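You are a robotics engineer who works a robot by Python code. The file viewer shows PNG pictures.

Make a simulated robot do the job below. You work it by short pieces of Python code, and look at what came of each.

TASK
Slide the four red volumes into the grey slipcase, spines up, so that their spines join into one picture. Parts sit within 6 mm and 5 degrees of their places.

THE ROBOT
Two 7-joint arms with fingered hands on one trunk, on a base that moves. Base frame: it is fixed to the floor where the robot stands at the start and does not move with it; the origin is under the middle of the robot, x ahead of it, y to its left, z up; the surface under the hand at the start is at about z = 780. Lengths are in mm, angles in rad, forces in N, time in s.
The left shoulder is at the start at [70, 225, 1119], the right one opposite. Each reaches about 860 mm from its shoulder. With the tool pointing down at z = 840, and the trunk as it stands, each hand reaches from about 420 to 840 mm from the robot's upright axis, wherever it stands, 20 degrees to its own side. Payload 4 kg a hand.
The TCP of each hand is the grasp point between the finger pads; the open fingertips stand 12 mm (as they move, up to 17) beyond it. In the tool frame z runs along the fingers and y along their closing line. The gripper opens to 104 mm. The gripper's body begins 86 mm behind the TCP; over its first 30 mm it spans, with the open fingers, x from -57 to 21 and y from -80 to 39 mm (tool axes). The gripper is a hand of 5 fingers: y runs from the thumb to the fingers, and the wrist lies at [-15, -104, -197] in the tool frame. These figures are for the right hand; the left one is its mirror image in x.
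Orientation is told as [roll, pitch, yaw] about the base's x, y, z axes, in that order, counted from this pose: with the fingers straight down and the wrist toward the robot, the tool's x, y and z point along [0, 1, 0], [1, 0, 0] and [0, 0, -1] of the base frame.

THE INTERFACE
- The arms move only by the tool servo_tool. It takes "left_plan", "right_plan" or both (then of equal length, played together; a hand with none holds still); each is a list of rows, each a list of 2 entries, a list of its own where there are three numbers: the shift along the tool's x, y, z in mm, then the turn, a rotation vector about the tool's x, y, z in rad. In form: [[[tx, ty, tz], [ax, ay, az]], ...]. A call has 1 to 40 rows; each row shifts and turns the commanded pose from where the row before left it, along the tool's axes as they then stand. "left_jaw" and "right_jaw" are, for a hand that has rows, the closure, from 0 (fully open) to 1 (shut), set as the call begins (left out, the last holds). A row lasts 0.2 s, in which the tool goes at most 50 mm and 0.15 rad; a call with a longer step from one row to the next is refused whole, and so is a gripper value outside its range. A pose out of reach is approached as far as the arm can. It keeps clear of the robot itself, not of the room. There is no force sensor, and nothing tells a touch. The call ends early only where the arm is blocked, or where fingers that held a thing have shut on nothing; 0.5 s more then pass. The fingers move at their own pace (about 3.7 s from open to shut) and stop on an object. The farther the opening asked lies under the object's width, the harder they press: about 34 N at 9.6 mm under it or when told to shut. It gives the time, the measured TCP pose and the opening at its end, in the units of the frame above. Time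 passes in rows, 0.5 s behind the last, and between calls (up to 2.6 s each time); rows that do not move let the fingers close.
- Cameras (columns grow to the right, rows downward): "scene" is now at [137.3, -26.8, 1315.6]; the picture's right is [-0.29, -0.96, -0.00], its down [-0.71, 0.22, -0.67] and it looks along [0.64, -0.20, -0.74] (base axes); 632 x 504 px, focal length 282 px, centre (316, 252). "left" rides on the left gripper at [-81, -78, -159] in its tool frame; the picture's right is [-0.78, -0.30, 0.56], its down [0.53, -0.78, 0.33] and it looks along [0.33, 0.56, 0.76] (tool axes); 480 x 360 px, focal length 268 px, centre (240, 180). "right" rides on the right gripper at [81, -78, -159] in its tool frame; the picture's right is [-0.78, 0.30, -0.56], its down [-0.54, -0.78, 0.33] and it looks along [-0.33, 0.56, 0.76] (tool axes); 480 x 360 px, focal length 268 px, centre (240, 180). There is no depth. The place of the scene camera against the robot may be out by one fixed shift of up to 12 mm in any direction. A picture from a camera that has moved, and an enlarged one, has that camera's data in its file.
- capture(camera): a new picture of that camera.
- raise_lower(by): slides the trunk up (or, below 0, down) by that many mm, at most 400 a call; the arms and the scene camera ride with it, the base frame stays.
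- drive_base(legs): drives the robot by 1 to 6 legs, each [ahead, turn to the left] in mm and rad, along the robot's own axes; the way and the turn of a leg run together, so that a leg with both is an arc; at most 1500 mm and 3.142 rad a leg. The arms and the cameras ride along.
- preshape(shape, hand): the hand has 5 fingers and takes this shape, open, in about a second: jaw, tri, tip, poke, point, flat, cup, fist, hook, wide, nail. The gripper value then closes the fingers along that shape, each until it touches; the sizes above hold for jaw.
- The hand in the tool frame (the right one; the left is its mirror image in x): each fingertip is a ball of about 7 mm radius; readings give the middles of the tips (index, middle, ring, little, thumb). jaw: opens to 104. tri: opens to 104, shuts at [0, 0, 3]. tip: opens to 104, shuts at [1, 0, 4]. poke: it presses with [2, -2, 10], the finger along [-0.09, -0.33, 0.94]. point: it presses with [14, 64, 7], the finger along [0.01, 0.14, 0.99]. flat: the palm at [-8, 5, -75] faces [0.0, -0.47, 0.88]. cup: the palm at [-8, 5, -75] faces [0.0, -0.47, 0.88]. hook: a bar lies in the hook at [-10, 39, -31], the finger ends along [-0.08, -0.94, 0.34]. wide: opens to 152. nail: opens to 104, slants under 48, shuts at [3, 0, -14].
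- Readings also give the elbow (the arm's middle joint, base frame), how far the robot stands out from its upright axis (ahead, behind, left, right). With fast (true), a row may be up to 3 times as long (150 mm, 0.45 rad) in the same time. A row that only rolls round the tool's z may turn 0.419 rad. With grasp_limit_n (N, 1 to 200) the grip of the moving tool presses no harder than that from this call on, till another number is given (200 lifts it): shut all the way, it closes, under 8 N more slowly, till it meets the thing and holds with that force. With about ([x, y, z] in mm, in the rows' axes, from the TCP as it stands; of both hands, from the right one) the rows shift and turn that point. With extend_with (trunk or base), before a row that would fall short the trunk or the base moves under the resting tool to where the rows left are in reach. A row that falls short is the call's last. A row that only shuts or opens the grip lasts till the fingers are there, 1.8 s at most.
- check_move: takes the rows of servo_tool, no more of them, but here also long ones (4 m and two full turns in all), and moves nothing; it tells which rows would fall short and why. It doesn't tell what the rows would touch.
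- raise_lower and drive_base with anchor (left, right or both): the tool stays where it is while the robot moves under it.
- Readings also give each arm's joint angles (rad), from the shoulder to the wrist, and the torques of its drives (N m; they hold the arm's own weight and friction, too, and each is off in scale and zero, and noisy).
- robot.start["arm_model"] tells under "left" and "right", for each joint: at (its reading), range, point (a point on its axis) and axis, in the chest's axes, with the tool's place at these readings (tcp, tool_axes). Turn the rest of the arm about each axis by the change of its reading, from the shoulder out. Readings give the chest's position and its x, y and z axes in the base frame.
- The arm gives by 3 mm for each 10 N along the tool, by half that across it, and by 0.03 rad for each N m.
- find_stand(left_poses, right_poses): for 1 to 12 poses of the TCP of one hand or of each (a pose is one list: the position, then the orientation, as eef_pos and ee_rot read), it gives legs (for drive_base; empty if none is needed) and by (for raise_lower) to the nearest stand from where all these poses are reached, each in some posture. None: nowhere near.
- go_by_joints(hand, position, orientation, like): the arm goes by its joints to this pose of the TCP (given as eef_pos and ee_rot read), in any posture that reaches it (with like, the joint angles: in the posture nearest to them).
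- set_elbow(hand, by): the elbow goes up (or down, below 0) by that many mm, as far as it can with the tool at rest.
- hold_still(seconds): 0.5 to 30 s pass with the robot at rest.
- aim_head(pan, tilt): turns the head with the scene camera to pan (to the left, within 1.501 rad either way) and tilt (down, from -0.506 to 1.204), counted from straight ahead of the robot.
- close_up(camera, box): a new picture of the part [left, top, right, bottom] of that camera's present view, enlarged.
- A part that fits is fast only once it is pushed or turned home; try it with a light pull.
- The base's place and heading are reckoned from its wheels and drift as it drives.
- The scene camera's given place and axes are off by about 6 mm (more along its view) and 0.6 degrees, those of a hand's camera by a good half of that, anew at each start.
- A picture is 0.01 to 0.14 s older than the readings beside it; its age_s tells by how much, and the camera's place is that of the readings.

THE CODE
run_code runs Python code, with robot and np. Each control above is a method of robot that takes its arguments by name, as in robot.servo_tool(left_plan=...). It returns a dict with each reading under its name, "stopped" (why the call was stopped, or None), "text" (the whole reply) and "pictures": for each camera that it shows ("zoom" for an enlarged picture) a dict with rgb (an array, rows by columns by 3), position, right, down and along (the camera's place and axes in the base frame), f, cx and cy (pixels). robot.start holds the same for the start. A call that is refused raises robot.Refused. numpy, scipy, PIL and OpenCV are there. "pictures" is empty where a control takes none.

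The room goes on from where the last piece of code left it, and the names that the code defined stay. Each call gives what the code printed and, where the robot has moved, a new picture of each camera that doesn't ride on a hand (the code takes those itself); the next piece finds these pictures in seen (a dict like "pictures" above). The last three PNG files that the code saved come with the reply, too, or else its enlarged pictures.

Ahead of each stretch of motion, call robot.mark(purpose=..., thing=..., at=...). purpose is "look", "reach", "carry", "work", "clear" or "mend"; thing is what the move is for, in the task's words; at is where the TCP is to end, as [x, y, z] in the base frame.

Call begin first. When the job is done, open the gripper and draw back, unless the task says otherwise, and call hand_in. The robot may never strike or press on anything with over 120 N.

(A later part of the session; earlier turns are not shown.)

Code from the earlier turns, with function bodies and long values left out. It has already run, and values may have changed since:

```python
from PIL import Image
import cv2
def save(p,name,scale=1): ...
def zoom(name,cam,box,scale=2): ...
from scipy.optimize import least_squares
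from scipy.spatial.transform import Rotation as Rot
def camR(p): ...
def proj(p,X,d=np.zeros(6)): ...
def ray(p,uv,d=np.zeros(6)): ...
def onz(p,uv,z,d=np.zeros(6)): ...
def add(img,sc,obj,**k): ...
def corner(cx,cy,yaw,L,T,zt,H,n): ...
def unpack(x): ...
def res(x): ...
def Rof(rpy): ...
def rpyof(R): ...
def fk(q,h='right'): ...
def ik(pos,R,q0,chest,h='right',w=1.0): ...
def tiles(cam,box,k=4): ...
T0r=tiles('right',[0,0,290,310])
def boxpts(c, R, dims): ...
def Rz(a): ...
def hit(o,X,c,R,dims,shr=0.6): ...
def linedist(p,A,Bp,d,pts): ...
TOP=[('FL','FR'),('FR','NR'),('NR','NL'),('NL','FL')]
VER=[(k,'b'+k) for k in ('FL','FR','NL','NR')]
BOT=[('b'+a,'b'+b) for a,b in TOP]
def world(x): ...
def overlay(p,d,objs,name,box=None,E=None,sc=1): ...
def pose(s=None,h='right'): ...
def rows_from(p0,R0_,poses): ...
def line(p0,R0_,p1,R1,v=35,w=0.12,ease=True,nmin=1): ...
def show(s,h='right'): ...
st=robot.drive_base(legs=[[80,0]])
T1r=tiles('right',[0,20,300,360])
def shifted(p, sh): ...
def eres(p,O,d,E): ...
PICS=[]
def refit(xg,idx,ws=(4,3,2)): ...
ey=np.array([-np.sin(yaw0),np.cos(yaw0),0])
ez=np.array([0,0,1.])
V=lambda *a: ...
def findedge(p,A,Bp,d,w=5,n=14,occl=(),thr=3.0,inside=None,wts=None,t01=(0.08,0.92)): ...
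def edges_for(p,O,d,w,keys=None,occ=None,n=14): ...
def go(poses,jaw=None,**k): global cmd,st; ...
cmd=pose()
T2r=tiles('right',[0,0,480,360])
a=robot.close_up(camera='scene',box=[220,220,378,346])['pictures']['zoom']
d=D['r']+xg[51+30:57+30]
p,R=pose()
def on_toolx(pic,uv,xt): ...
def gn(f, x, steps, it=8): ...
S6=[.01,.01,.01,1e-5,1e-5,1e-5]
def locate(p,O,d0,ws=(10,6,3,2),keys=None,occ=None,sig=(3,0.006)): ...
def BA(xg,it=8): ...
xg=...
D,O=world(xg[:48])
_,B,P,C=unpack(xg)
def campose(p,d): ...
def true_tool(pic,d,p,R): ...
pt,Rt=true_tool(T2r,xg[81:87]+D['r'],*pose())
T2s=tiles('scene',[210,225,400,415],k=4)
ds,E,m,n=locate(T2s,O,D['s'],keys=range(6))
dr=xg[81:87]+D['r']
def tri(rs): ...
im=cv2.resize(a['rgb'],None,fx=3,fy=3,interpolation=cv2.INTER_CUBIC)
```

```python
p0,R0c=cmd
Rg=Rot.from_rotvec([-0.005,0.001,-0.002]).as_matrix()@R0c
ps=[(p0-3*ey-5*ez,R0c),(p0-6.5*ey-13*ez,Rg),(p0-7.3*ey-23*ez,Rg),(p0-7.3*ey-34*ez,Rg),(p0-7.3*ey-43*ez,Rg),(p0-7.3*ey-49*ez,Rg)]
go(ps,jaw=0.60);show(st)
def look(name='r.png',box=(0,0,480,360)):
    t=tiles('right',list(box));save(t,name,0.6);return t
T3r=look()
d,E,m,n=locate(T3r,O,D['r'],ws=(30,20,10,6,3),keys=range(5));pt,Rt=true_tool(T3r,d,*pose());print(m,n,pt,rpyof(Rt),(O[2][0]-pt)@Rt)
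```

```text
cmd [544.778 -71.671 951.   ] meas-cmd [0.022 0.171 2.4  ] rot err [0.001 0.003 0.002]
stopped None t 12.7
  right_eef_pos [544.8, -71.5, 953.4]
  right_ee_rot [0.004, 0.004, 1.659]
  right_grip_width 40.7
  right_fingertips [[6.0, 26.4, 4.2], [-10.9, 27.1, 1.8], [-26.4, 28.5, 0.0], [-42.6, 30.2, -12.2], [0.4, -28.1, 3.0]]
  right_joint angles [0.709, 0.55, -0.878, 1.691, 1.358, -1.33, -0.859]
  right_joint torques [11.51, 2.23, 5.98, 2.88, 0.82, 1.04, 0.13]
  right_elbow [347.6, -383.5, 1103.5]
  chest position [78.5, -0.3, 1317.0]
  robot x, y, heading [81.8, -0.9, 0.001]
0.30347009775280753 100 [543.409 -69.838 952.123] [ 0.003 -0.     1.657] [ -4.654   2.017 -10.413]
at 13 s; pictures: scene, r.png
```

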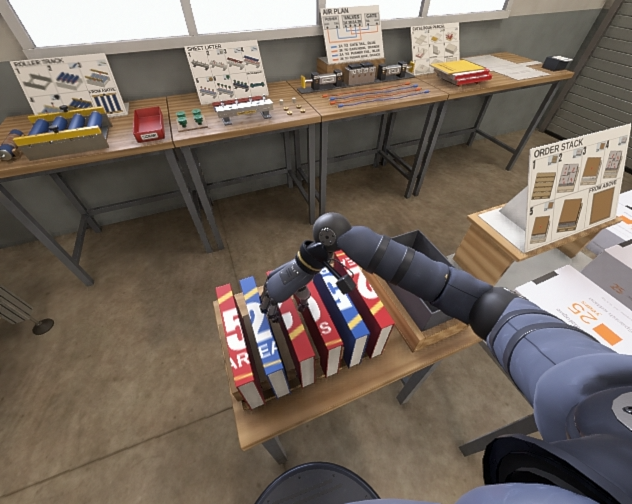

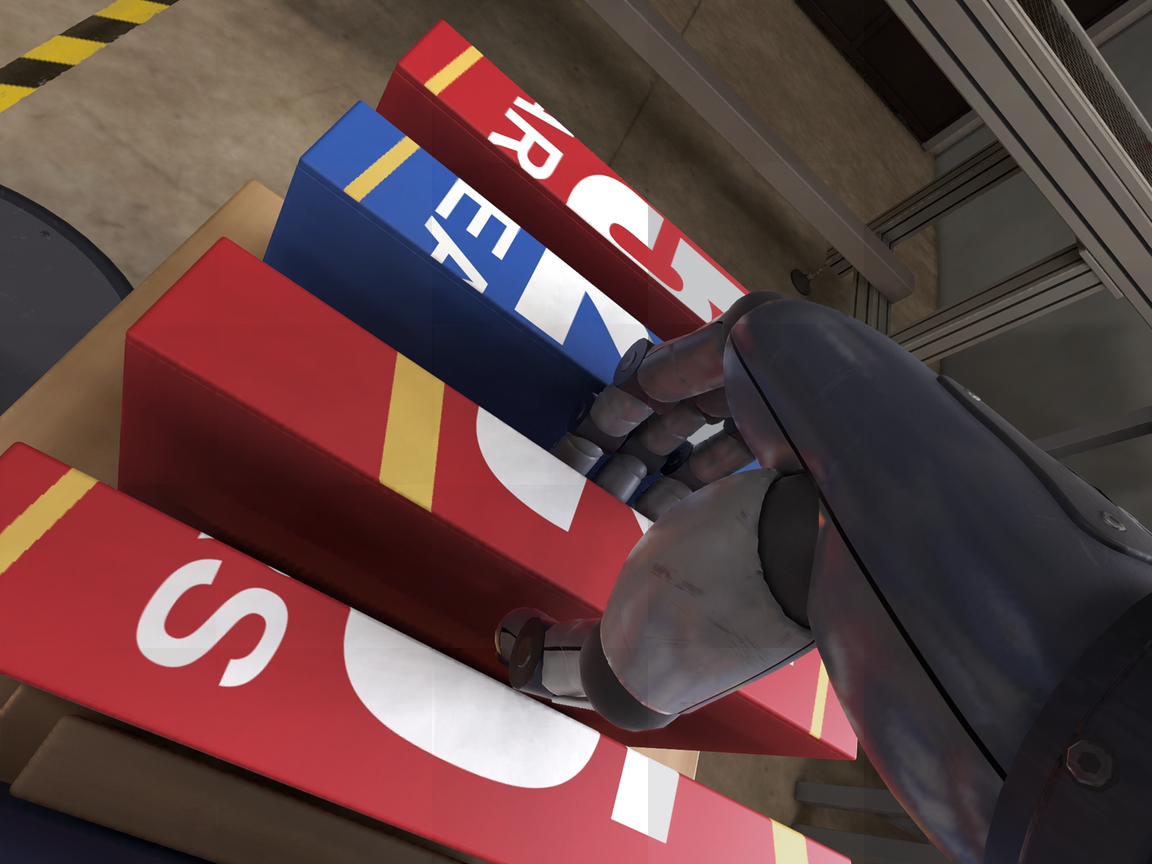

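```python
FACES={'t':((0,0,1),['FL','FR','NR','NL']),'b':((0,0,-1),['bFL','bFR','bNR','bNL']),'F':((1,0,0),['FL','FR','bFR','bFL']),'N':((-1,0,0),['NL','NR','bNR','bNL']),'L':((0,1,0),['FL','NL','bNL','bFL']),'R':((0,-1,0),['FR','NR','bNR','bFR'])}
HANDPOLY=(np.array([(535,450),(575,385),(620,325),(715,315),(765,280),(870,315),(1152,560),(1152,864),(905,864),(850,770),(810,660),(680,730),(625,750),(560,725),(500,705),(480,650),(505,600),(590,610),(625,530),(590,515),(545,485)])/0.6).astype(np.float32)
def book_edges(p,o,d,w,occ=(),n=20,skip=()):
    pts=boxpts(*o);c=np.array(p['position']);E=[]
    vis={k:(o[1]@np.array(nv,float))@(c-pts[f[0]])>0 for k,(nv,f) in FACES.items()}
    for a,b in TOP+VER+BOT:
        if (a+b) in skip: continue
        fs=[k for k,(nv,f) in FACES.items() if a in f and b in f and vis[k]]
        if not fs: continue
        if len(fs)==1:
            if fs[0] in 'FN' and a[0]=='b' and b[0]=='b': continue
            ins=np.mean([pts[q] for q in FACES[fs[0]][1]],0)-(pts[a]+pts[b])/2
            e=findedge(p,pts[a],pts[b],d,w=w,n=n,occl=occ,inside=ins/np.linalg.norm(ins),wts=np.array([.6,-.8,-.1]),thr=2.0,t01=(0.04,0.96))
        elif w<=3 and 't' in fs and not('F' in fs or 'N' in fs): e=findedge(p,pts[a],pts[b],d,w=w,n=n,occl=occ)
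        else: continue
        if p['cam']=='r' and len(e): e=e[[cv2.pointPolygonTest(HANDPOLY,(float(u[0]),float(u[1])),False)<0 for u in e]]
        if len(e)>1:E.append(('b',a,b,e))
    return E
def bpose(o,y): return (o[0]+y[:3],Rot.from_rotvec(y[3:]).as_matrix()@o[1],o[2])
def fit_book(views,o,ws=(30,20,10,6,3),occ=(),sig=(8,0.06)):
    y=np.zeros(6)
    for w in ws:
        Es=[book_edges(p,bpose(o,y),d,w if p['cam']=='r' else max(2,min(w,w/2.5)),occ) for p,d in views]
        y,cv,r=gn(lambda y:(np.concatenate([eres(p,{'b':bpose(o,y)},d,E) for (p,d),E in zip(views,Es) if E])/max(0.7,w/5),np.r_[y[:3]/sig[0],y[3:]/sig[1]]),y,np.array(S6),6)
    o2=bpose(o,y)
    for (p,d),E in zip(views,Es): print(' edges',p['cam'],[(e[1]+e[2],len(e[3]),round(float(np.median(np.abs(eres(p,{'b':o2},d,[e])))),1)) for e in E])
    return o2
def to_tool(o,p,R): return ((o[0]-p)@R,R.T@o[1],o[2])
def from_tool(o,p,R): return (p+R@o[0],R@o[1],o[2])
def desc(o,ref=None):
    ref=ref or O['ci'];Rr=ref[1];M=Rr.T@o[1]
    if M[0,0]<0: M=M@Rz(np.pi)
    bot=o[0]-o[1][:,2]*o[2][2]
    print(' top',(o[0]-ref[0])@Rr,'bottom',(bot-ref[0])@Rr,'rot',Rot.from_matrix(M).as_rotvec())
inh=to_tool(O[2],pt,Rt)
go([cmd],jaw=0.82);show(st)
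robot.mark(purpose='carry',thing='red volume with the Y',at=[581,-391,955])
go([(cmd[0]+h*ez,cmd[1]) for h in (6,16,32,54,80,110,140,165,182,190)]);show(st)
T4r=look()
ob=fit_book([(T4r,D['r'])],from_tool(inh,*pose()));desc(ob,O[2]);print(to_tool(ob,*pose())[0])
overlay(T4r,D['r'],[ob],'r.png',sc=0.6)
```

```text
cmd [544.778 -71.671 951.   ] meas-cmd [-0.378  0.471  2.2  ] rot err [0.002 0.002 0.007]
stopped None t 13.8
  right_eef_pos [544.4, -71.2, 953.2]
  right_ee_rot [0.003, 0.003, 1.664]
  right_grip_width 25.4
  right_fingertips [[4.9, 21.7, 4.3], [-12.6, 21.6, 4.6], [-26.5, 22.0, 0.1], [-43.2, 22.5, -12.6], [0.2, -21.3, 2.7]]
  right_joint angles [0.71, 0.548, -0.88, 1.688, 1.36, -1.333, -0.864]
  right_joint torques [12.51, 1.27, 6.22, 2.92, 0.72, 1.23, 0.29]
  right_elbow [347.6, -383.5, 1103.5]
  chest position [78.4, -0.2, 1317.0]
  robot x, y, heading [81.8, -0.9, 0.001]
cmd [ 544.778  -71.671 1141.   ] meas-cmd [2.322 0.171 1.4  ] rot err [-0.     0.004  0.001]
stopped None t 16.2
  right_eef_pos [547.1, -71.5, 1142.4]
  right_ee_rot [0.005, 0.005, 1.658]
  right_grip_width 24.8
  right_fingertips [[5.6, 22.1, 4.3], [-11.3, 21.2, 3.2], [-28.2, 22.0, 0.1], [-43.1, 18.1, -11.9], [0.4, -21.5, 2.9]]
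  right_joint angles [1.028, 0.532, -0.749, 1.819, 1.569, -1.62, -0.56]
  right_joint torques [16.3, 1.4, 10.17, 1.93, 1.38, 2.1, 0.17]
  right_elbow [407.4, -380.9, 1179.0]
  chest position [80.5, -0.0, 1317.2]
  robot x, y, heading [81.8, -0.9, 0.001]
 edges r [('FLFR', 4, 0.1), ('FRNR', 12, 1.1), ('NRNL', 20, 0.1), ('NLFL', 6, 0.2), ('FRbFR', 20, 0.6), ('NRbNR', 20, 0.2), ('bFRbNR', 20, 0.2)]
 top [  1.366  -1.522 187.525] bottom [-3.22  -2.698 19.28 ] rot [-0.007  0.027 -0.031]
[-2.477  2.427 -7.673]
at 16 s; pictures: scene, r.png
```

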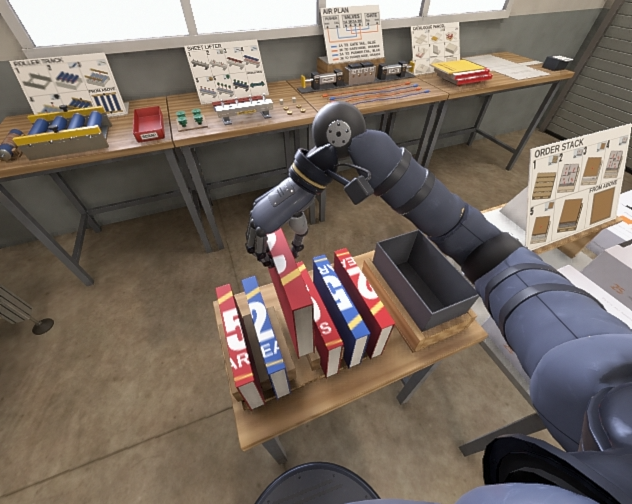

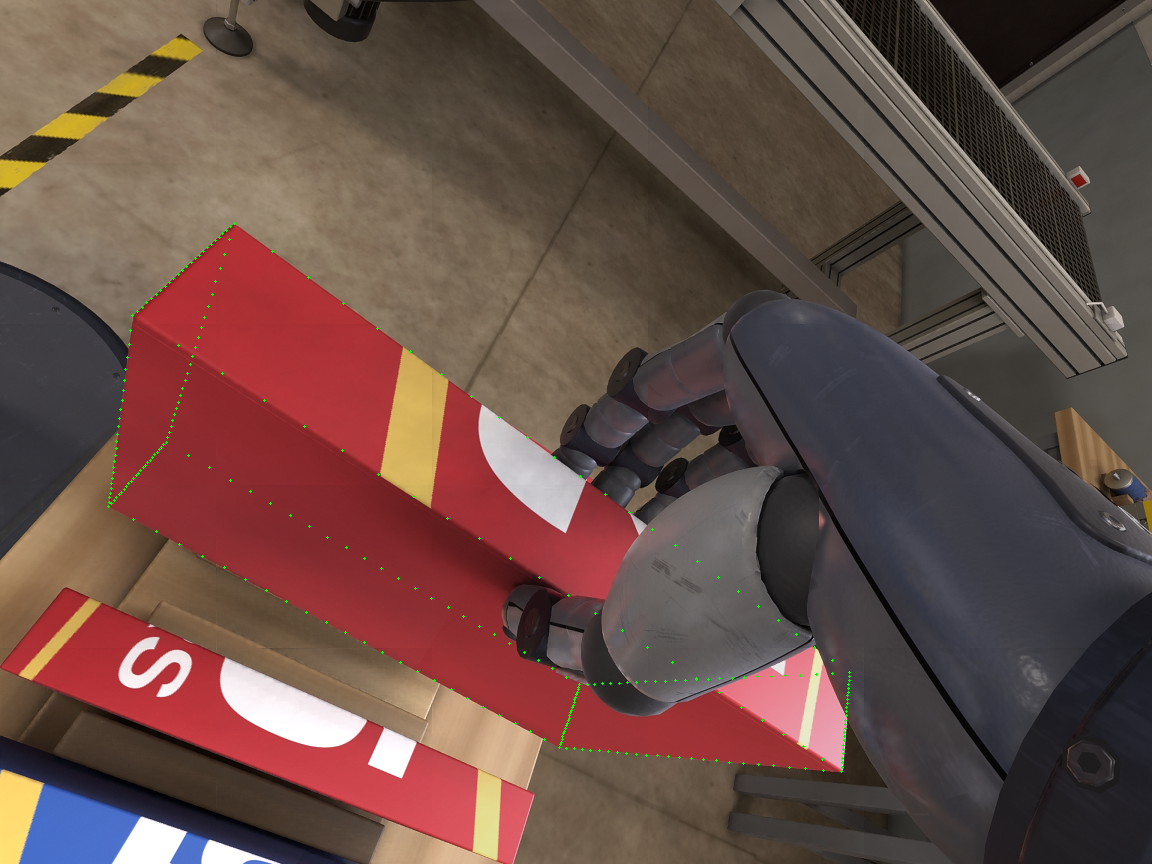

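```python
def book_target(yc,hb,flip,xc=0,rot=(0,0,0)):
    Rc=O['ci'][1];Rb=Rc@Rot.from_rotvec(rot).as_matrix()@(Rz(np.pi) if flip else np.eye(3))
    bot=O['ci'][0]+Rc@np.array([xc,yc,hb]);return (bot+Rb[:,2]*B[3],Rb,O[0][2])
def cmd_for(ob,tgt):
    M=tgt[1]@ob[1].T
    return tgt[0]+M@(pose()[0]-ob[0])+(cmd[0]-pose()[0]),M@cmd[1]
def carry(p1,R1,turn,v=40,w=0.145):
    p0,R0_=cmd;rv=Rot.from_matrix(R0_.T@Rz(-turn)@R1).as_rotvec()
    n=int(np.ceil(max(np.linalg.norm(p1-p0)/v,(abs(turn)+np.linalg.norm(rv))/w)))
    sp=np.r_[.25,.5,.75,np.ones(max(n-3,1)),.75,.5,.25];s=np.cumsum(sp)/sp.sum();out=[]
    for a in s:
        q=p0+(p1-p0)*a;u=np.clip((a-0.75)/0.25,0,1);q[2]=p0[2]+(p1[2]-p0[2])*u*u
        out.append((q,Rz(turn*a)@R0_@Rot.from_rotvec(rv*a).as_matrix()))
    return out
inh=to_tool(ob,*pose())
p1,R1=cmd_for(ob,book_target(46,14,True));print(p1,rpyof(R1))
ps=carry(p1,R1,-np.pi);print(len(ps))
go(ps);show(st)
T5r=look();T5s=tiles('scene',[280,170,490,400])
ob=fit_book([(T5r,D['r'])],from_tool(inh,*pose()));desc(ob);print(to_tool(ob,*pose())[0])
overlay(T5r,D['r'],[ob,O['ci']],'r.png',sc=0.7)
overlay(T5s,D['s'],[ob,O['ci']],'s.png',[1120,680,1960,1600])
```

```text
[ 577.029 -394.49  1113.775] [-0.026 -0.002 -1.451]
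25
cmd [ 577.029 -394.49  1113.775] meas-cmd [ 2.571  1.79  -0.175] rot err [ 0.001 -0.003 -0.004]
stopped None t 22.2
  right_eef_pos [579.6, -392.7, 1113.6]
  right_ee_rot [-0.023, -0.001, -1.455]
  right_grip_width 24.8
  right_fingertips [[6.9, 22.9, 3.5], [-9.4, 22.1, 3.9], [-27.7, 22.4, 1.7], [-42.1, 17.8, -11.5], [0.3, -20.8, 2.7]]
  right_joint angles [1.482, 1.054, -1.473, 1.876, 1.014, -2.012, 2.138]
  right_joint torques [14.31, 0.88, 10.46, -0.09, -1.68, -1.31, 0.24]
  right_elbow [329.7, -504.4, 1302.7]
  chest position [80.2, -1.7, 1317.6]
  robot x, y, heading [81.8, -0.9, 0.001]
 edges r [('FLFR', 3, 0.0), ('FRNR', 12, 1.6), ('NRNL', 20, 0.1), ('NLFL', 5, 0.3), ('FRbFR', 19, 0.7), ('NRbNR', 20, 0.4), ('bFRbNR', 20, 0.2)]
 top [ -1.546  48.392 181.226] bottom [ 0.818 49.938 12.938] rot [ 0.009 -0.014  0.023]
[-4.398  1.578 -8.12 ]
at 22 s; pictures: scene, r.png, s.png
```

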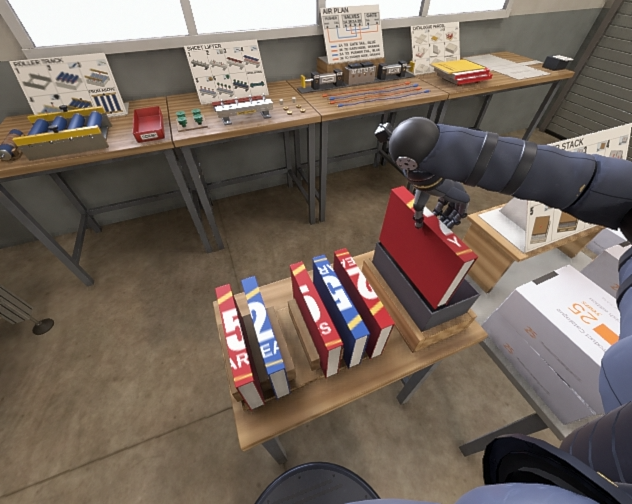

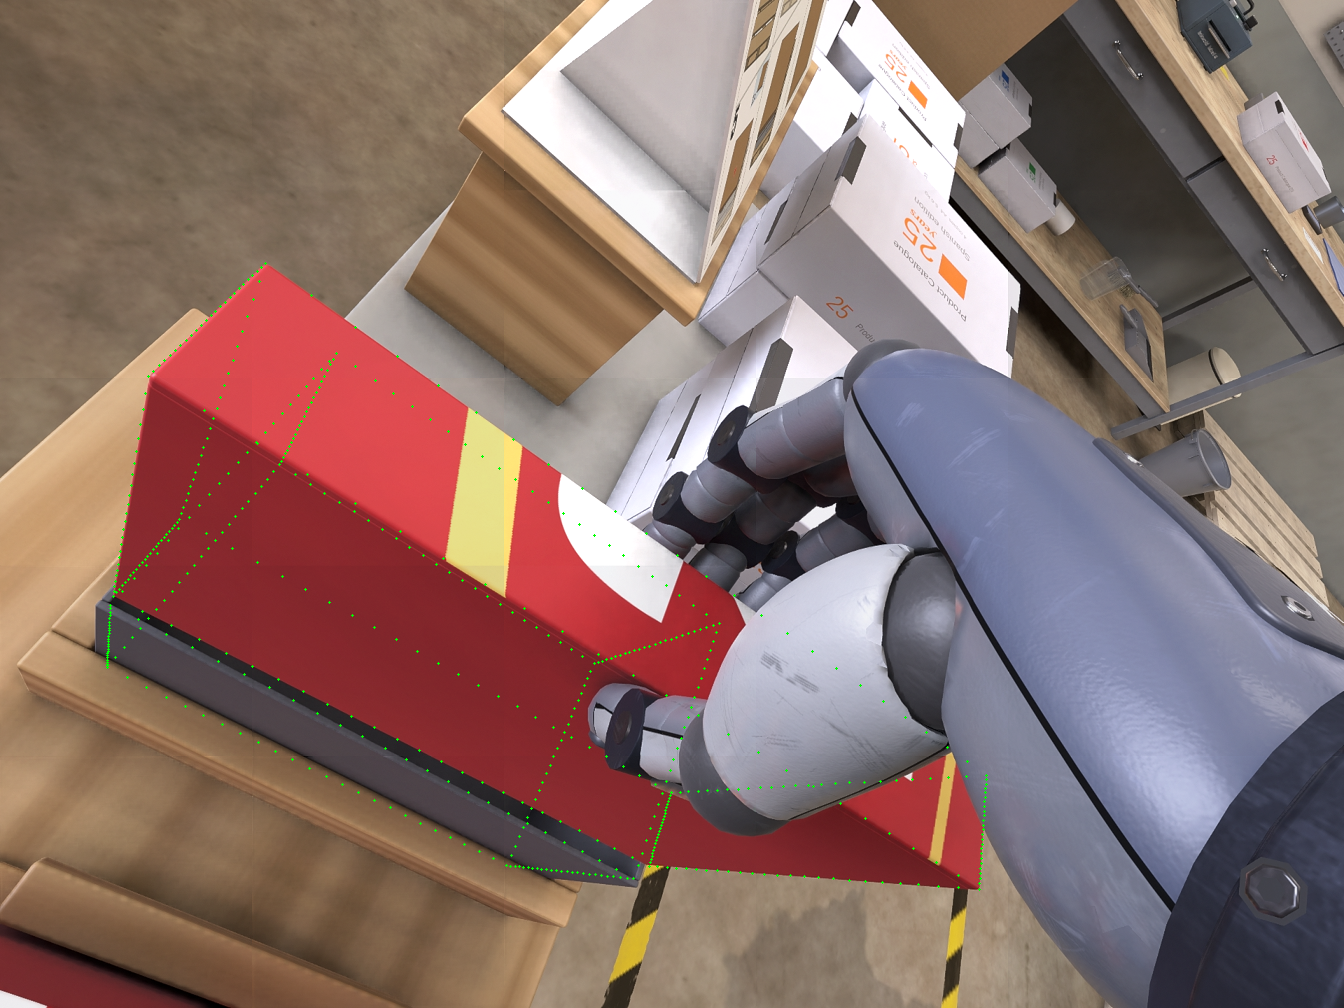

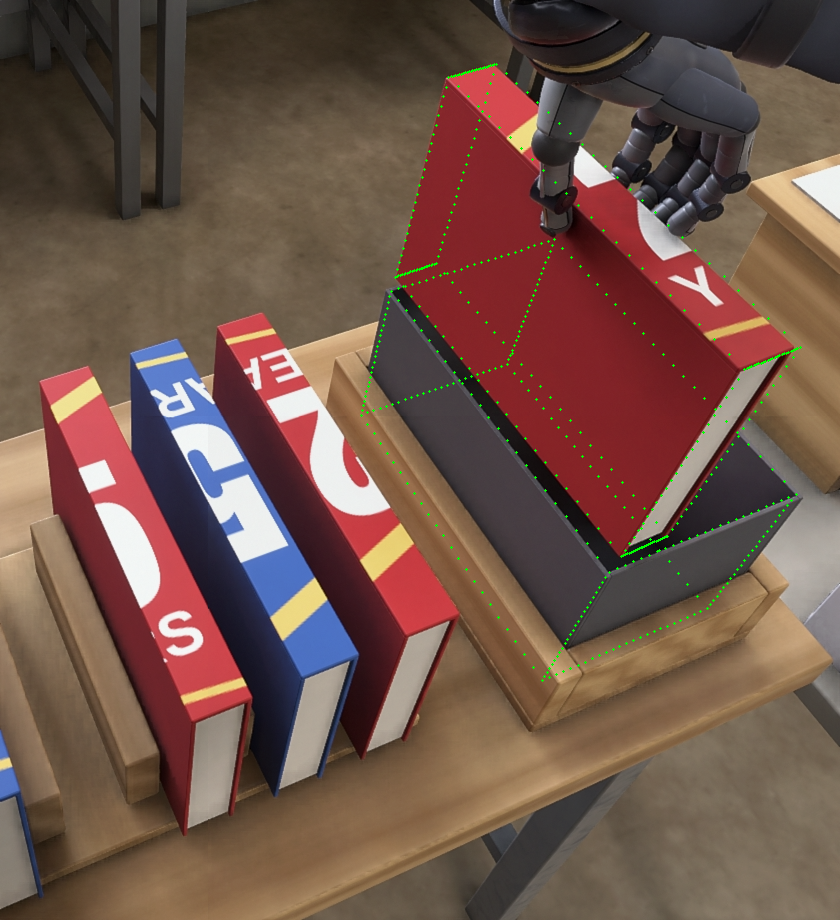

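```python
ST={k:O[k] for k in O if k!=2}
def static_edges(p,d,w,ob=None):
    occ=[ST[k] for k in ST if k!='ci']
    if ob is not None: occ=occ+[(ob[0]+ob[1][:,2]*3,ob[1],tuple(np.array(ob[2])+6))]
    E=[e for e in edges_for(p,ST,d,w,None,occ) if e[2][0]!='b']
    if p['cam']=='r':
        E=[(k,a,b,e[[cv2.pointPolygonTest(HANDPOLY,(float(u[0]),float(u[1])),False)<0 for u in e]]) for k,a,b,e in E];E=[e for e in E if len(e[3])>1]
    return E
def joint(Tr,Ts,o,ws=(16,10,6,4,3,2),verbose=True,inside=False):
    z=np.zeros(18)
    occ=[ST[k] for k in ST if k!='ci']
    for w in ws:
        b=bpose(o,z[:6]);dr=D['r']+z[6:12];ds=D['s']+z[12:]
        w2=min(w,8)
        Er=book_edges(Tr,b,dr,w,occ)+static_edges(Tr,dr,w,b);Es=book_edges(Ts,b,ds,w2,occ)+static_edges(Ts,ds,w2,b)
        def f(z):
            OO=dict(ST);OO['b']=bpose(o,z[:6])
            return np.r_[eres(Tr,OO,D['r']+z[6:12],Er),eres(Ts,OO,D['s']+z[12:],Es)*1.5]/max(0.7,w/5),z/np.r_[[8]*3,[.06]*3,[2]*3,[.005]*3,[1.5]*3,[.003]*3]
        z,cv,r=gn(f,z,np.array(S6*3),6)
    b=bpose(o,z[:6]);dr=D['r']+z[6:12];ds=D['s']+z[12:];OO=dict(ST);OO['b']=b
    if verbose:
        for p_,d,E in ((Tr,dr,Er),(Ts,ds,Es)): print(' ',p_['cam'],[(e[0],e[1]+e[2],len(e[3]),round(float(np.median(eres(p_,OO,d,[e]))),1)) for e in E if isinstance(e[0],str)])
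        print(' dcam',z[6:12],z[12:],'sd',np.sqrt(np.diag(cv))[:6])
    desc(b)
    pts=boxpts(*b);print(' bottom corners',{k:np.round((v-O['ci'][0])@O['ci'][1],1).tolist() for k,v in pts.items() if k[0]=='b'},'half',np.array(O['ci'][2][:2])/2)
    return b,dr,ds
ob,dr,ds=joint(T5r,T5s,ob)
overlay(T5s,ds,[ob,O['ci']],'s.png',[1450,700,1960,1350],sc=1.8)
```

```text
r [('b', 'FLFR', 3, -0.1), ('b', 'FRNR', 10, 0.3), ('b', 'NRNL', 20, -0.1), ('b', 'NLFL', 5, 0.8), ('b', 'FRbFR', 19, 0.2), ('b', 'NRbNR', 20, -0.1), ('b', 'bFRbNR', 20, -0.1), ('c', 'NLFL', 9, -0.1), ('ci', 'NLFL', 6, -1.0)]
  s [('b', 'FRNR', 18, -0.0), ('b', 'NRNL', 20, -0.4), ('b', 'NLFL', 12, 0.1), ('b', 'FLbFL', 20, -0.0), ('b', 'NRbNR', 20, -0.1), ('b', 'bFRbNR', 20, -0.2), ('c', 'NRNL', 14, 0.0), ('c', 'NLFL', 14, -0.6), ('ci', 'NRNL', 14, -0.2), ('ci', 'NLFL', 14, 0.1)]
 dcam [-3.326  1.625 -1.921  0.     0.014  0.006] [ 0.174  2.041  0.423  0.002  0.    -0.002] sd [0.143 0.178 0.218 0.001 0.001 0.001]
 top [ -1.085  50.888 181.671] bottom [ 0.015 50.834 13.363] rot [-0.    -0.007  0.014]
 bottom corners {'bFL': [-119.7, 32.3, 12.6], 'bFR': [-120.2, 66.0, 12.6], 'bNL': [120.2, 35.6, 14.2], 'bNR': [119.7, 69.4, 14.1]} half [120.98   69.665]
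at 22 s; pictures: s.png
```

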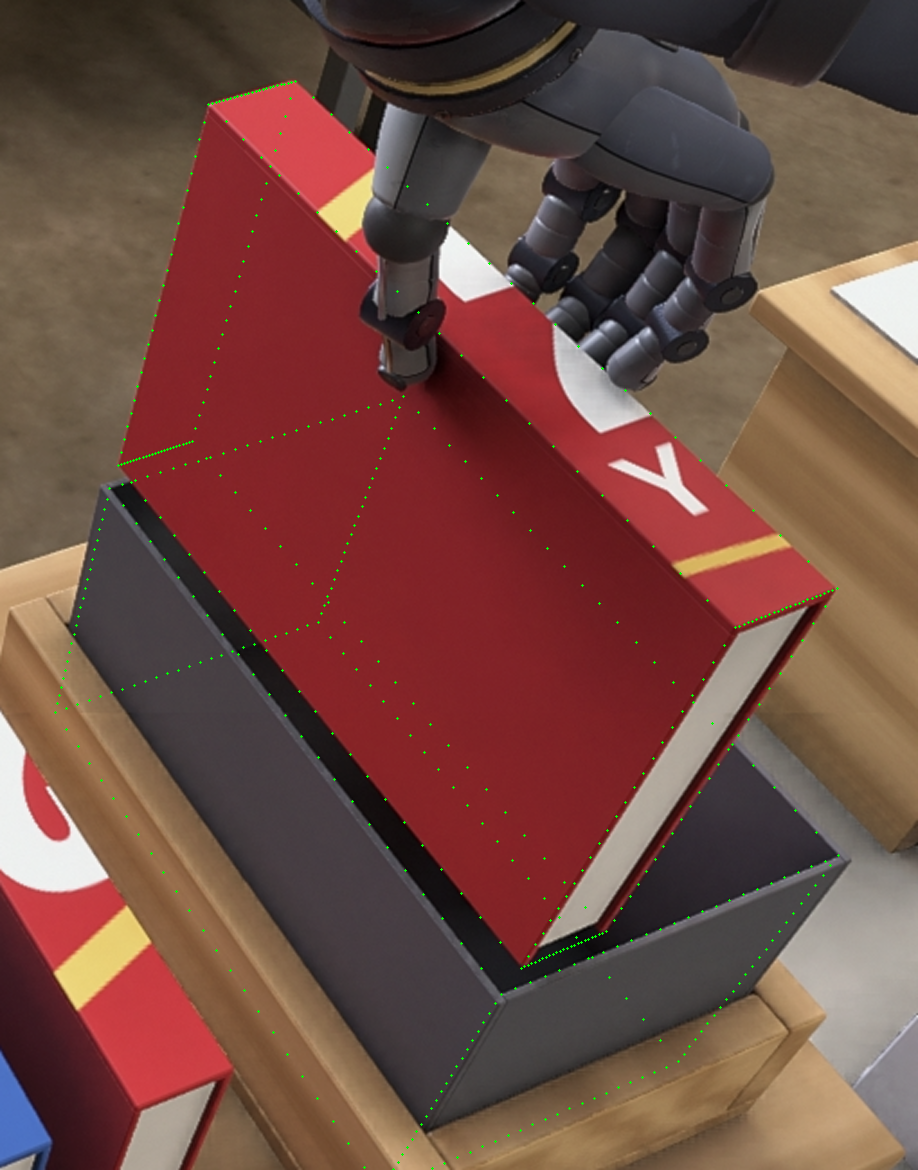

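```python
def corner_views(cam,T,d,ob,names,out,half=90,gam=0.7):
    ims=[]
    pts=boxpts(*O['ci'])
    for X in names:
        X=pts[X] if isinstance(X,str) else X
        u=proj(T,X,d)[0]
        q=dict(T);q['rgb']=(255*(T['rgb']/255.)**gam).astype(np.uint8)
        overlay(q,d,[ob,O['ci'],O['c']],'tmp.png',[u[0]-half,u[1]-half,u[0]+half,u[1]+half],sc=4)
        ims.append(cv2.resize(np.array(Image.open('tmp.png')),(8*half,8*half)))
    import os;os.remove('tmp.png')
    save(np.hstack(ims),out)
corner_views('r',T5r,dr,ob,['FL','NL'],'r.png')
corner_views('s',T5s,ds,ob,['FL','NL'],'s.png',half=70)
```

```text
at 22 s; pictures: r.png, s.png
```

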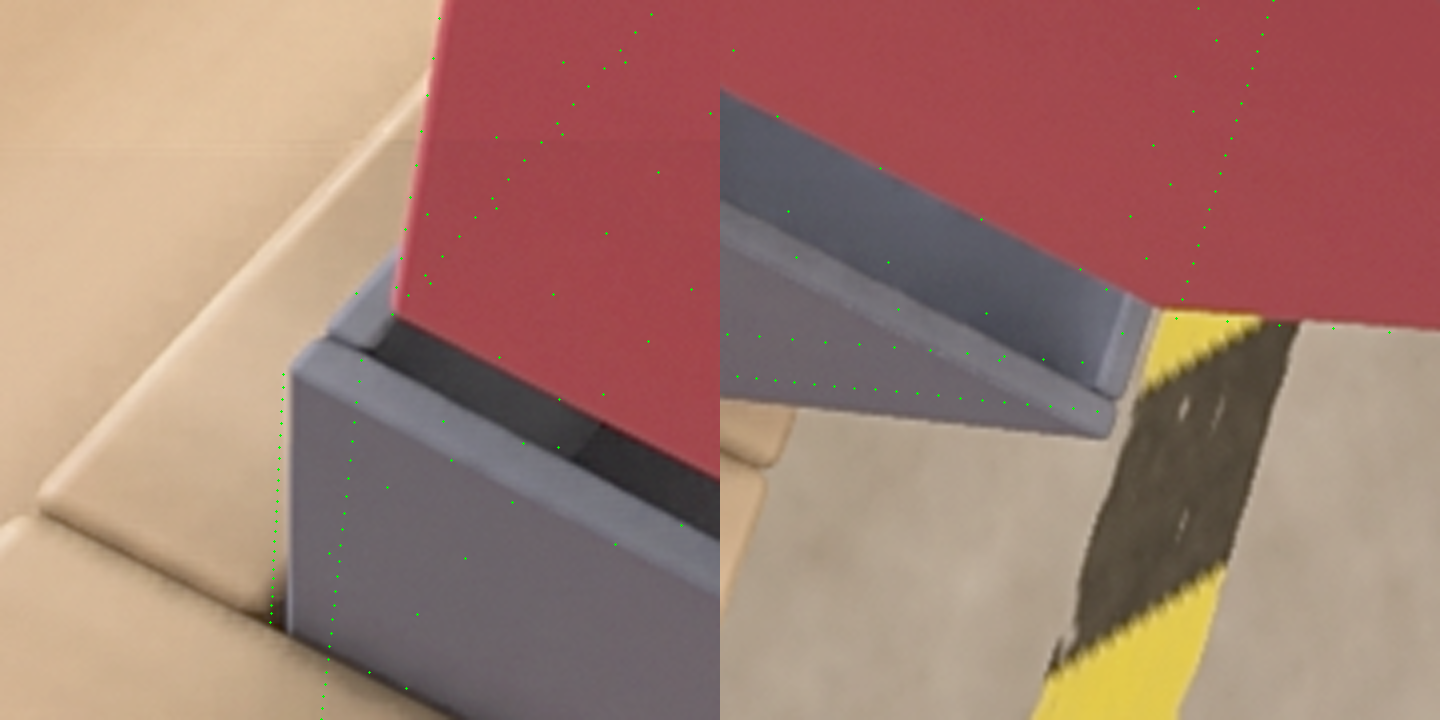

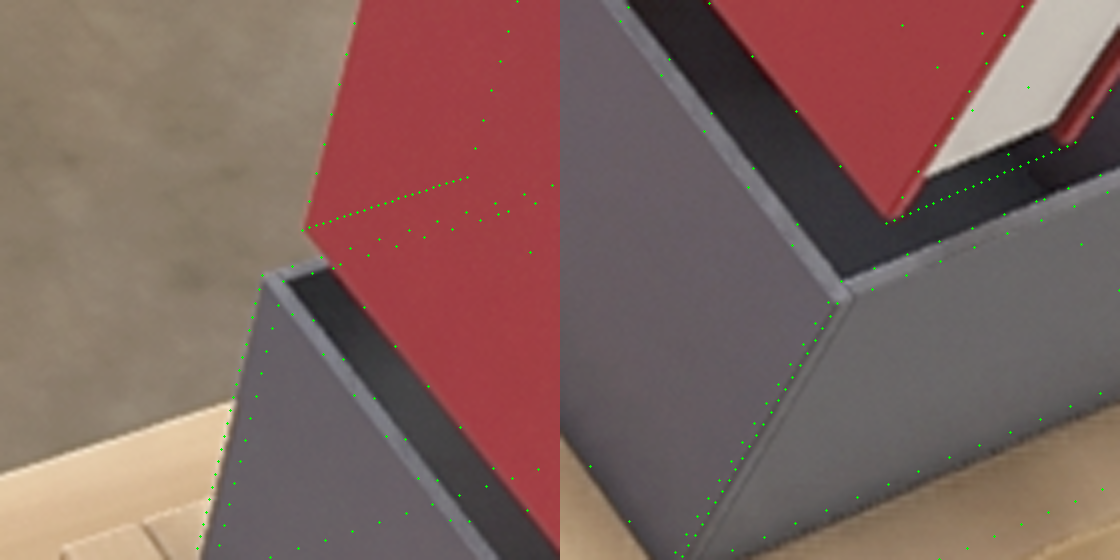

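```python
def unc(T,d,name,xy,half=90):
    u=proj(T,boxpts(*O['ci'])[name],d)[0];return np.array([int(u[0]-half),int(u[1]-half)])+np.array(xy)/4
man=[('ci','FL',unc(T5r,dr,'FL',(371,352))),('ci','NL',unc(T5r,dr,'NL',(370,388))),('c','FL',unc(T5r,dr,'FL',(290,370))),('c','NL',unc(T5r,dr,'NL',(391,440)))]
d5,cv,r=gn(lambda d:(np.concatenate([proj(T5r,boxpts(*O[k])[n],d)[0]-u for k,n,u in man]),(d-D['r'])/np.r_[[2]*3,[.004]*3]),D['r'],np.array(S6));print(d5-D['r'],r)
E5=static_edges(T5r,d5,2,ob);print([(e[0],e[1],e[2],len(e[3])) for e in E5])
PICS.append((T5r,1,E5,d5));PICS.append((T5s,1,static_edges(T5s,ds,2,ob),ds))
MAN={6:man}
# upright silhouette edges of the case
VE={}
for i,names in ((0,['FL','NR']),(1,['FL']),(3,['FL','NR']),(4,['FL']),(6,['FL','NL']),(7,['FL','NR'])):
    p_,ep,E,d=PICS[i];q=p_ if ep else shifted(p_,xg[48:51]);pts=boxpts(O['c'][0],O['c'][1],(O['c'][2][0],O['c'][2][1],65))
    VE[i]=[]
    for n in names:
        e=findedge(q,pts[n],pts['b'+n],d,w=8,n=10);VE[i].append(('cv',n,'b'+n,e));print(i,n,np.round(linedist(q,pts[n],pts['b'+n],d,e),1))
def BA2(xg,fl,it=6):
    xg=np.r_[xg,np.zeros(51+6*len(PICS)-len(xg)),fl]
    def f(xg):
        D,O=world(xg[:48]);sh=xg[48:51];r=[];q=[];fl=xg[-4:]
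        top=boxpts(*O['c']);low=boxpts(O['c'][0]+O['c'][1]@V(fl[0],fl[1],0),O['c'][1],(O['c'][2][0]+fl[2],O['c'][2][1]+fl[3],143))
        for i,(p,ep,E,_) in enumerate(PICS):
            n=xg[51+6*i:57+6*i];pp=p if ep else shifted(p,sh);d=D[p['cam']]+n
            q+=[eres(pp,O,d,E)/1.0];r+=[n[:3]/0.9,n[3:]/0.002]
            for k,nm,u in MAN.get(i,[]): q+=[(proj(pp,boxpts(*O[k])[nm],d)[0]-u)*2]
            for k,a_,b_,e in VE.get(i,[]): q+=[linedist(pp,top[a_],low[b_],d,e)]
        r+=[D['s'][:3]/5,D['s'][3:]/0.007,D['l'][:3]/2,D['l'][3:]/0.004,D['r'][:3]/2.5,D['r'][3:]/0.004,sh/[3,3,0.005],fl/5]
        L=xg[18]
        r+=[[(xg[21]-167.66*L/239)/0.3,(xg[46]-142.9*L/239)/1,(xg[47]-2.7)/0.3]]
        return np.concatenate(q),np.concatenate(r)
    steps=np.r_[S6*3,[.01]*4,[.01,.01,1e-5]*6,.01,.01,1e-5,[.01]*5,.01,.01,1e-5,S6*len(PICS),[.01]*4]
    x,cv,r=gn(f,xg,steps,it)
    D,B,P,C=unpack(x);print(D);print(B);print(P);print(C,x[47:51]);print(x[51:-4].reshape(-1,6));print('flare',x[-4:],np.sqrt(np.diag(cv))[-4:],'med',np.median(np.abs(r)))
    return x[:-4],x[-4:]
xg2,fl=BA2(xg,np.zeros(4))
```

```text
[-0.278  0.682  1.083  0.    -0.    -0.001] [-0.349  0.703  0.528  0.285  0.405 -0.382 -1.181 -0.461]
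[('c', 'NL', 'FL', 14), ('ci', 'NL', 'FL', 14)]
0 FL [-0.   0.2  0.2 -1.  -1.  -0.9 -1.  -1.  -1.  -1.2]
0 NR [-0.8 -0.9 -0.9 -1.  -1.1 -1.2 -1.2 -1.3 -1.4 -1.5]
1 FL [-4.4 -7.1  1.   1.   1.   1.   1.   0.8  0.8]
3 FL [-0.3 -0.4 -0.4 -0.5 -0.7 -0.7 -0.7 -0.8 -0.8 -0.8]
3 NR [-1.2 -1.2 -1.2 -1.3 -1.4 -1.4 -1.5 -1.5 -1.6 -1.7]
4 FL [-3.1 -5.9 -0.6 -0.6 -0.6 -0.5 -0.5 -0.5 -0.5]
6 FL [0.3 0.3 0.4 0.5 0.6 0.6 0.7 0.7 0.7 0.7]
6 NL [-0.7 -0.9 -0.9 -1.1 -1.1 -1.2 -1.3 -1.4 -1.5 -1.6]
7 FL [-0.4 -0.5 -0.6 -0.7 -0.8 -0.8 -0.8 -0.9 -0.9 -1. ]
7 NR [-0.9 -0.9 -1.  -1.  -1.1 -1.1 -1.2 -1.3 -1.4 -1.4]
{'s': array([-1.989, -3.784, -1.523, -0.004,  0.008,  0.001]), 'l': array([ 1.415, -0.448, -1.39 , -0.001, -0.   ,  0.002]), 'r': array([ 2.677,  2.366,  2.986,  0.004, -0.   , -0.003])}
[240.373  33.824 962.075 168.623]
[[ 537.923   56.171    0.086]
 [ 543.199   -5.603    0.085]
 [ 548.497  -67.367    0.086]
 [ 553.841 -129.296    0.086]
 [ 559.196 -191.136    0.087]
 [ 564.601 -253.056    0.087]]
[ 581.67  -443.173    0.087  247.773  144.913  940.182  143.721] [ 2.74  -1.05  -0.742  0.001]
[[-0.472 -0.235 -0.674 -0.001  0.001  0.002]
 [ 0.905 -0.428 -0.709 -0.001 -0.003 -0.003]
 [ 0.287 -0.091 -0.281 -0.    -0.     0.   ]
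 [ 0.201 -0.395  0.653 -0.    -0.    -0.001]
 [-0.329  0.741 -0.182  0.002  0.001  0.002]
 [ 0.279 -0.042  0.883 -0.001  0.002  0.   ]
 [-0.508  0.035  0.395  0.001  0.001 -0.   ]
 [ 0.207  0.507 -0.028  0.001 -0.    -0.001]]
flare [-1.282  0.099  1.956 -0.574] [0.714 1.486 1.762 3.315] med 0.16527571894744142
at 22 s; pictures: none, as the robot has not moved
```

```python
xg=xg2;D,O=world(xg[:48]);_,B,P,C=unpack(xg);ST={k:O[k] for k in O if k!=2}
ex,ey=O['ci'][1][:,0],O['ci'][1][:,1]
def joint(Tr,Ts,o,ws=(10,6,4,3,2),man=(),dr0=None,ds0=None,verbose=True):
    z=np.zeros(18);o=(o[0],o[1],O[0][2])
    if dr0 is not None: z[6:12]=dr0-D['r']
    if ds0 is not None: z[12:]=ds0-D['s']
    occ=[ST[k] for k in ST if k not in('ci','c')]+WALLS
    for w in ws:
        b=bpose(o,z[:6]);dr=D['r']+z[6:12];ds=D['s']+z[12:]
        w2=min(w,8)
        Er=book_edges(Tr,b,dr,w,occ)+static_edges(Tr,dr,min(w,6),b);Es=book_edges(Ts,b,ds,w2,occ)+static_edges(Ts,ds,min(w,5),b)
        def f(z):
            OO=dict(ST);OO['b']=bpose(o,z[:6])
            q=[eres(Tr,OO,D['r']+z[6:12],Er),eres(Ts,OO,D['s']+z[12:],Es)*1.5]+[(proj(Tr,boxpts(*OO[k])[nm],D['r']+z[6:12])[0]-u)*2 for k,nm,u in man for _ in range(3)]
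            return np.concatenate(q)/max(1.0,w/3),z/np.r_[[8]*3,[.06]*3,[.8]*3,[.0015]*3,[.8]*3,[.0015]*3]
        z,cv,r=gn(f,z,np.array(S6*3),6)
    b=bpose(o,z[:6]);dr=D['r']+z[6:12];ds=D['s']+z[12:];OO=dict(ST);OO['b']=b
    if verbose:
        for p_,d,E in ((Tr,dr,Er),(Ts,ds,Es)): print(' ',p_['cam'],[(e[0],e[1]+e[2],len(e[3]),round(float(np.median(eres(p_,OO,d,[e]))),1)) for e in E if isinstance(e[0],str)])
        print(' dcam',z[6:12],z[12:],'sd',np.sqrt(np.diag(cv))[:6])
    desc(b)
    pts=boxpts(*b);print(' bottom corners',{k:np.round((v-O['ci'][0])@O['ci'][1],1).tolist() for k,v in pts.items() if k[0]=='b'},'half',np.array(O['ci'][2][:2])/2)
    return b,dr,ds
Lc,Wc,_=O['ci'][2];cc,Rc=O['ci'][:2]
WALLS=[(cc+s*ex*(Lc/2+1.4),Rc,(2.8,Wc+5,143)) for s in(1,-1)]+[(cc+s*ey*(Wc/2+1.4),Rc,(Lc+5,2.8,143)) for s in(1,-1)]
def static_edges(p,d,w,ob=None):
    occ=[ST[k] for k in ST if k not in('ci','c')]+WALLS
    if ob is not None: occ=occ+[(ob[0]+ob[1][:,2]*1.5,ob[1],tuple(np.array(ob[2])+3))]
    E=[e for e in edges_for(p,ST,d,w,None,occ) if e[2][0]!='b']
    if p['cam']=='r':
        E=[(k,a,b,e[[cv2.pointPolygonTest(HANDPOLY,(float(u[0]),float(u[1])),False)<0 for u in e]]) for k,a,b,e in E];E=[e for e in E if len(e[3])>1]
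    return E
ob,dr,ds=joint(T5r,T5s,ob,ws=(20,10,6,4,3,2),man=man,dr0=D['r']+xg[87:93],ds0=D['s']+xg[93:99])
corner_views('r',T5r,dr,ob,['FL','NL'],'r.png')
corner_views('s',T5s,ds,ob,['FL','NL'],'s.png',half=70)
```

```text
r [('b', 'FLFR', 3, -0.3), ('b', 'FRNR', 8, 0.1), ('b', 'NRNL', 20, -0.1), ('b', 'NLFL', 5, 0.2), ('b', 'FRbFR', 19, 0.6), ('b', 'NRbNR', 20, -0.6), ('b', 'bFRbNR', 20, -0.2), ('c', 'NLFL', 14, -0.5), ('ci', 'NLFL', 14, -0.4)]
  s [('b', 'FRNR', 17, -0.1), ('b', 'NRNL', 20, -1.1), ('b', 'NLFL', 11, 0.1), ('b', 'FLbFL', 19, 0.9), ('b', 'NRbNR', 20, -0.1), ('b', 'bFRbNR', 20, -0.4), ('c', 'NRNL', 14, -0.2), ('c', 'NLFL', 13, -0.6), ('ci', 'NRNL', 14, -0.4), ('ci', 'NLFL', 14, 0.2)]
 dcam [-2.157  0.321 -0.608  0.002  0.006  0.001] [ 0.35   0.343 -0.165  0.    -0.    -0.001] sd [0.177 0.143 0.156 0.001 0.001 0.001]
 top [ -1.275  49.44  180.798] bottom [ 0.7   49.904 12.187] rot [ 0.003 -0.012  0.022]
 bottom corners {'bFL': [-119.1, 30.4, 10.7], 'bFR': [-119.8, 64.2, 10.8], 'bNL': [121.2, 35.6, 13.6], 'bNR': [120.5, 69.4, 13.6]} half [121.147  69.717]
at 22 s; pictures: r.png, s.png
```

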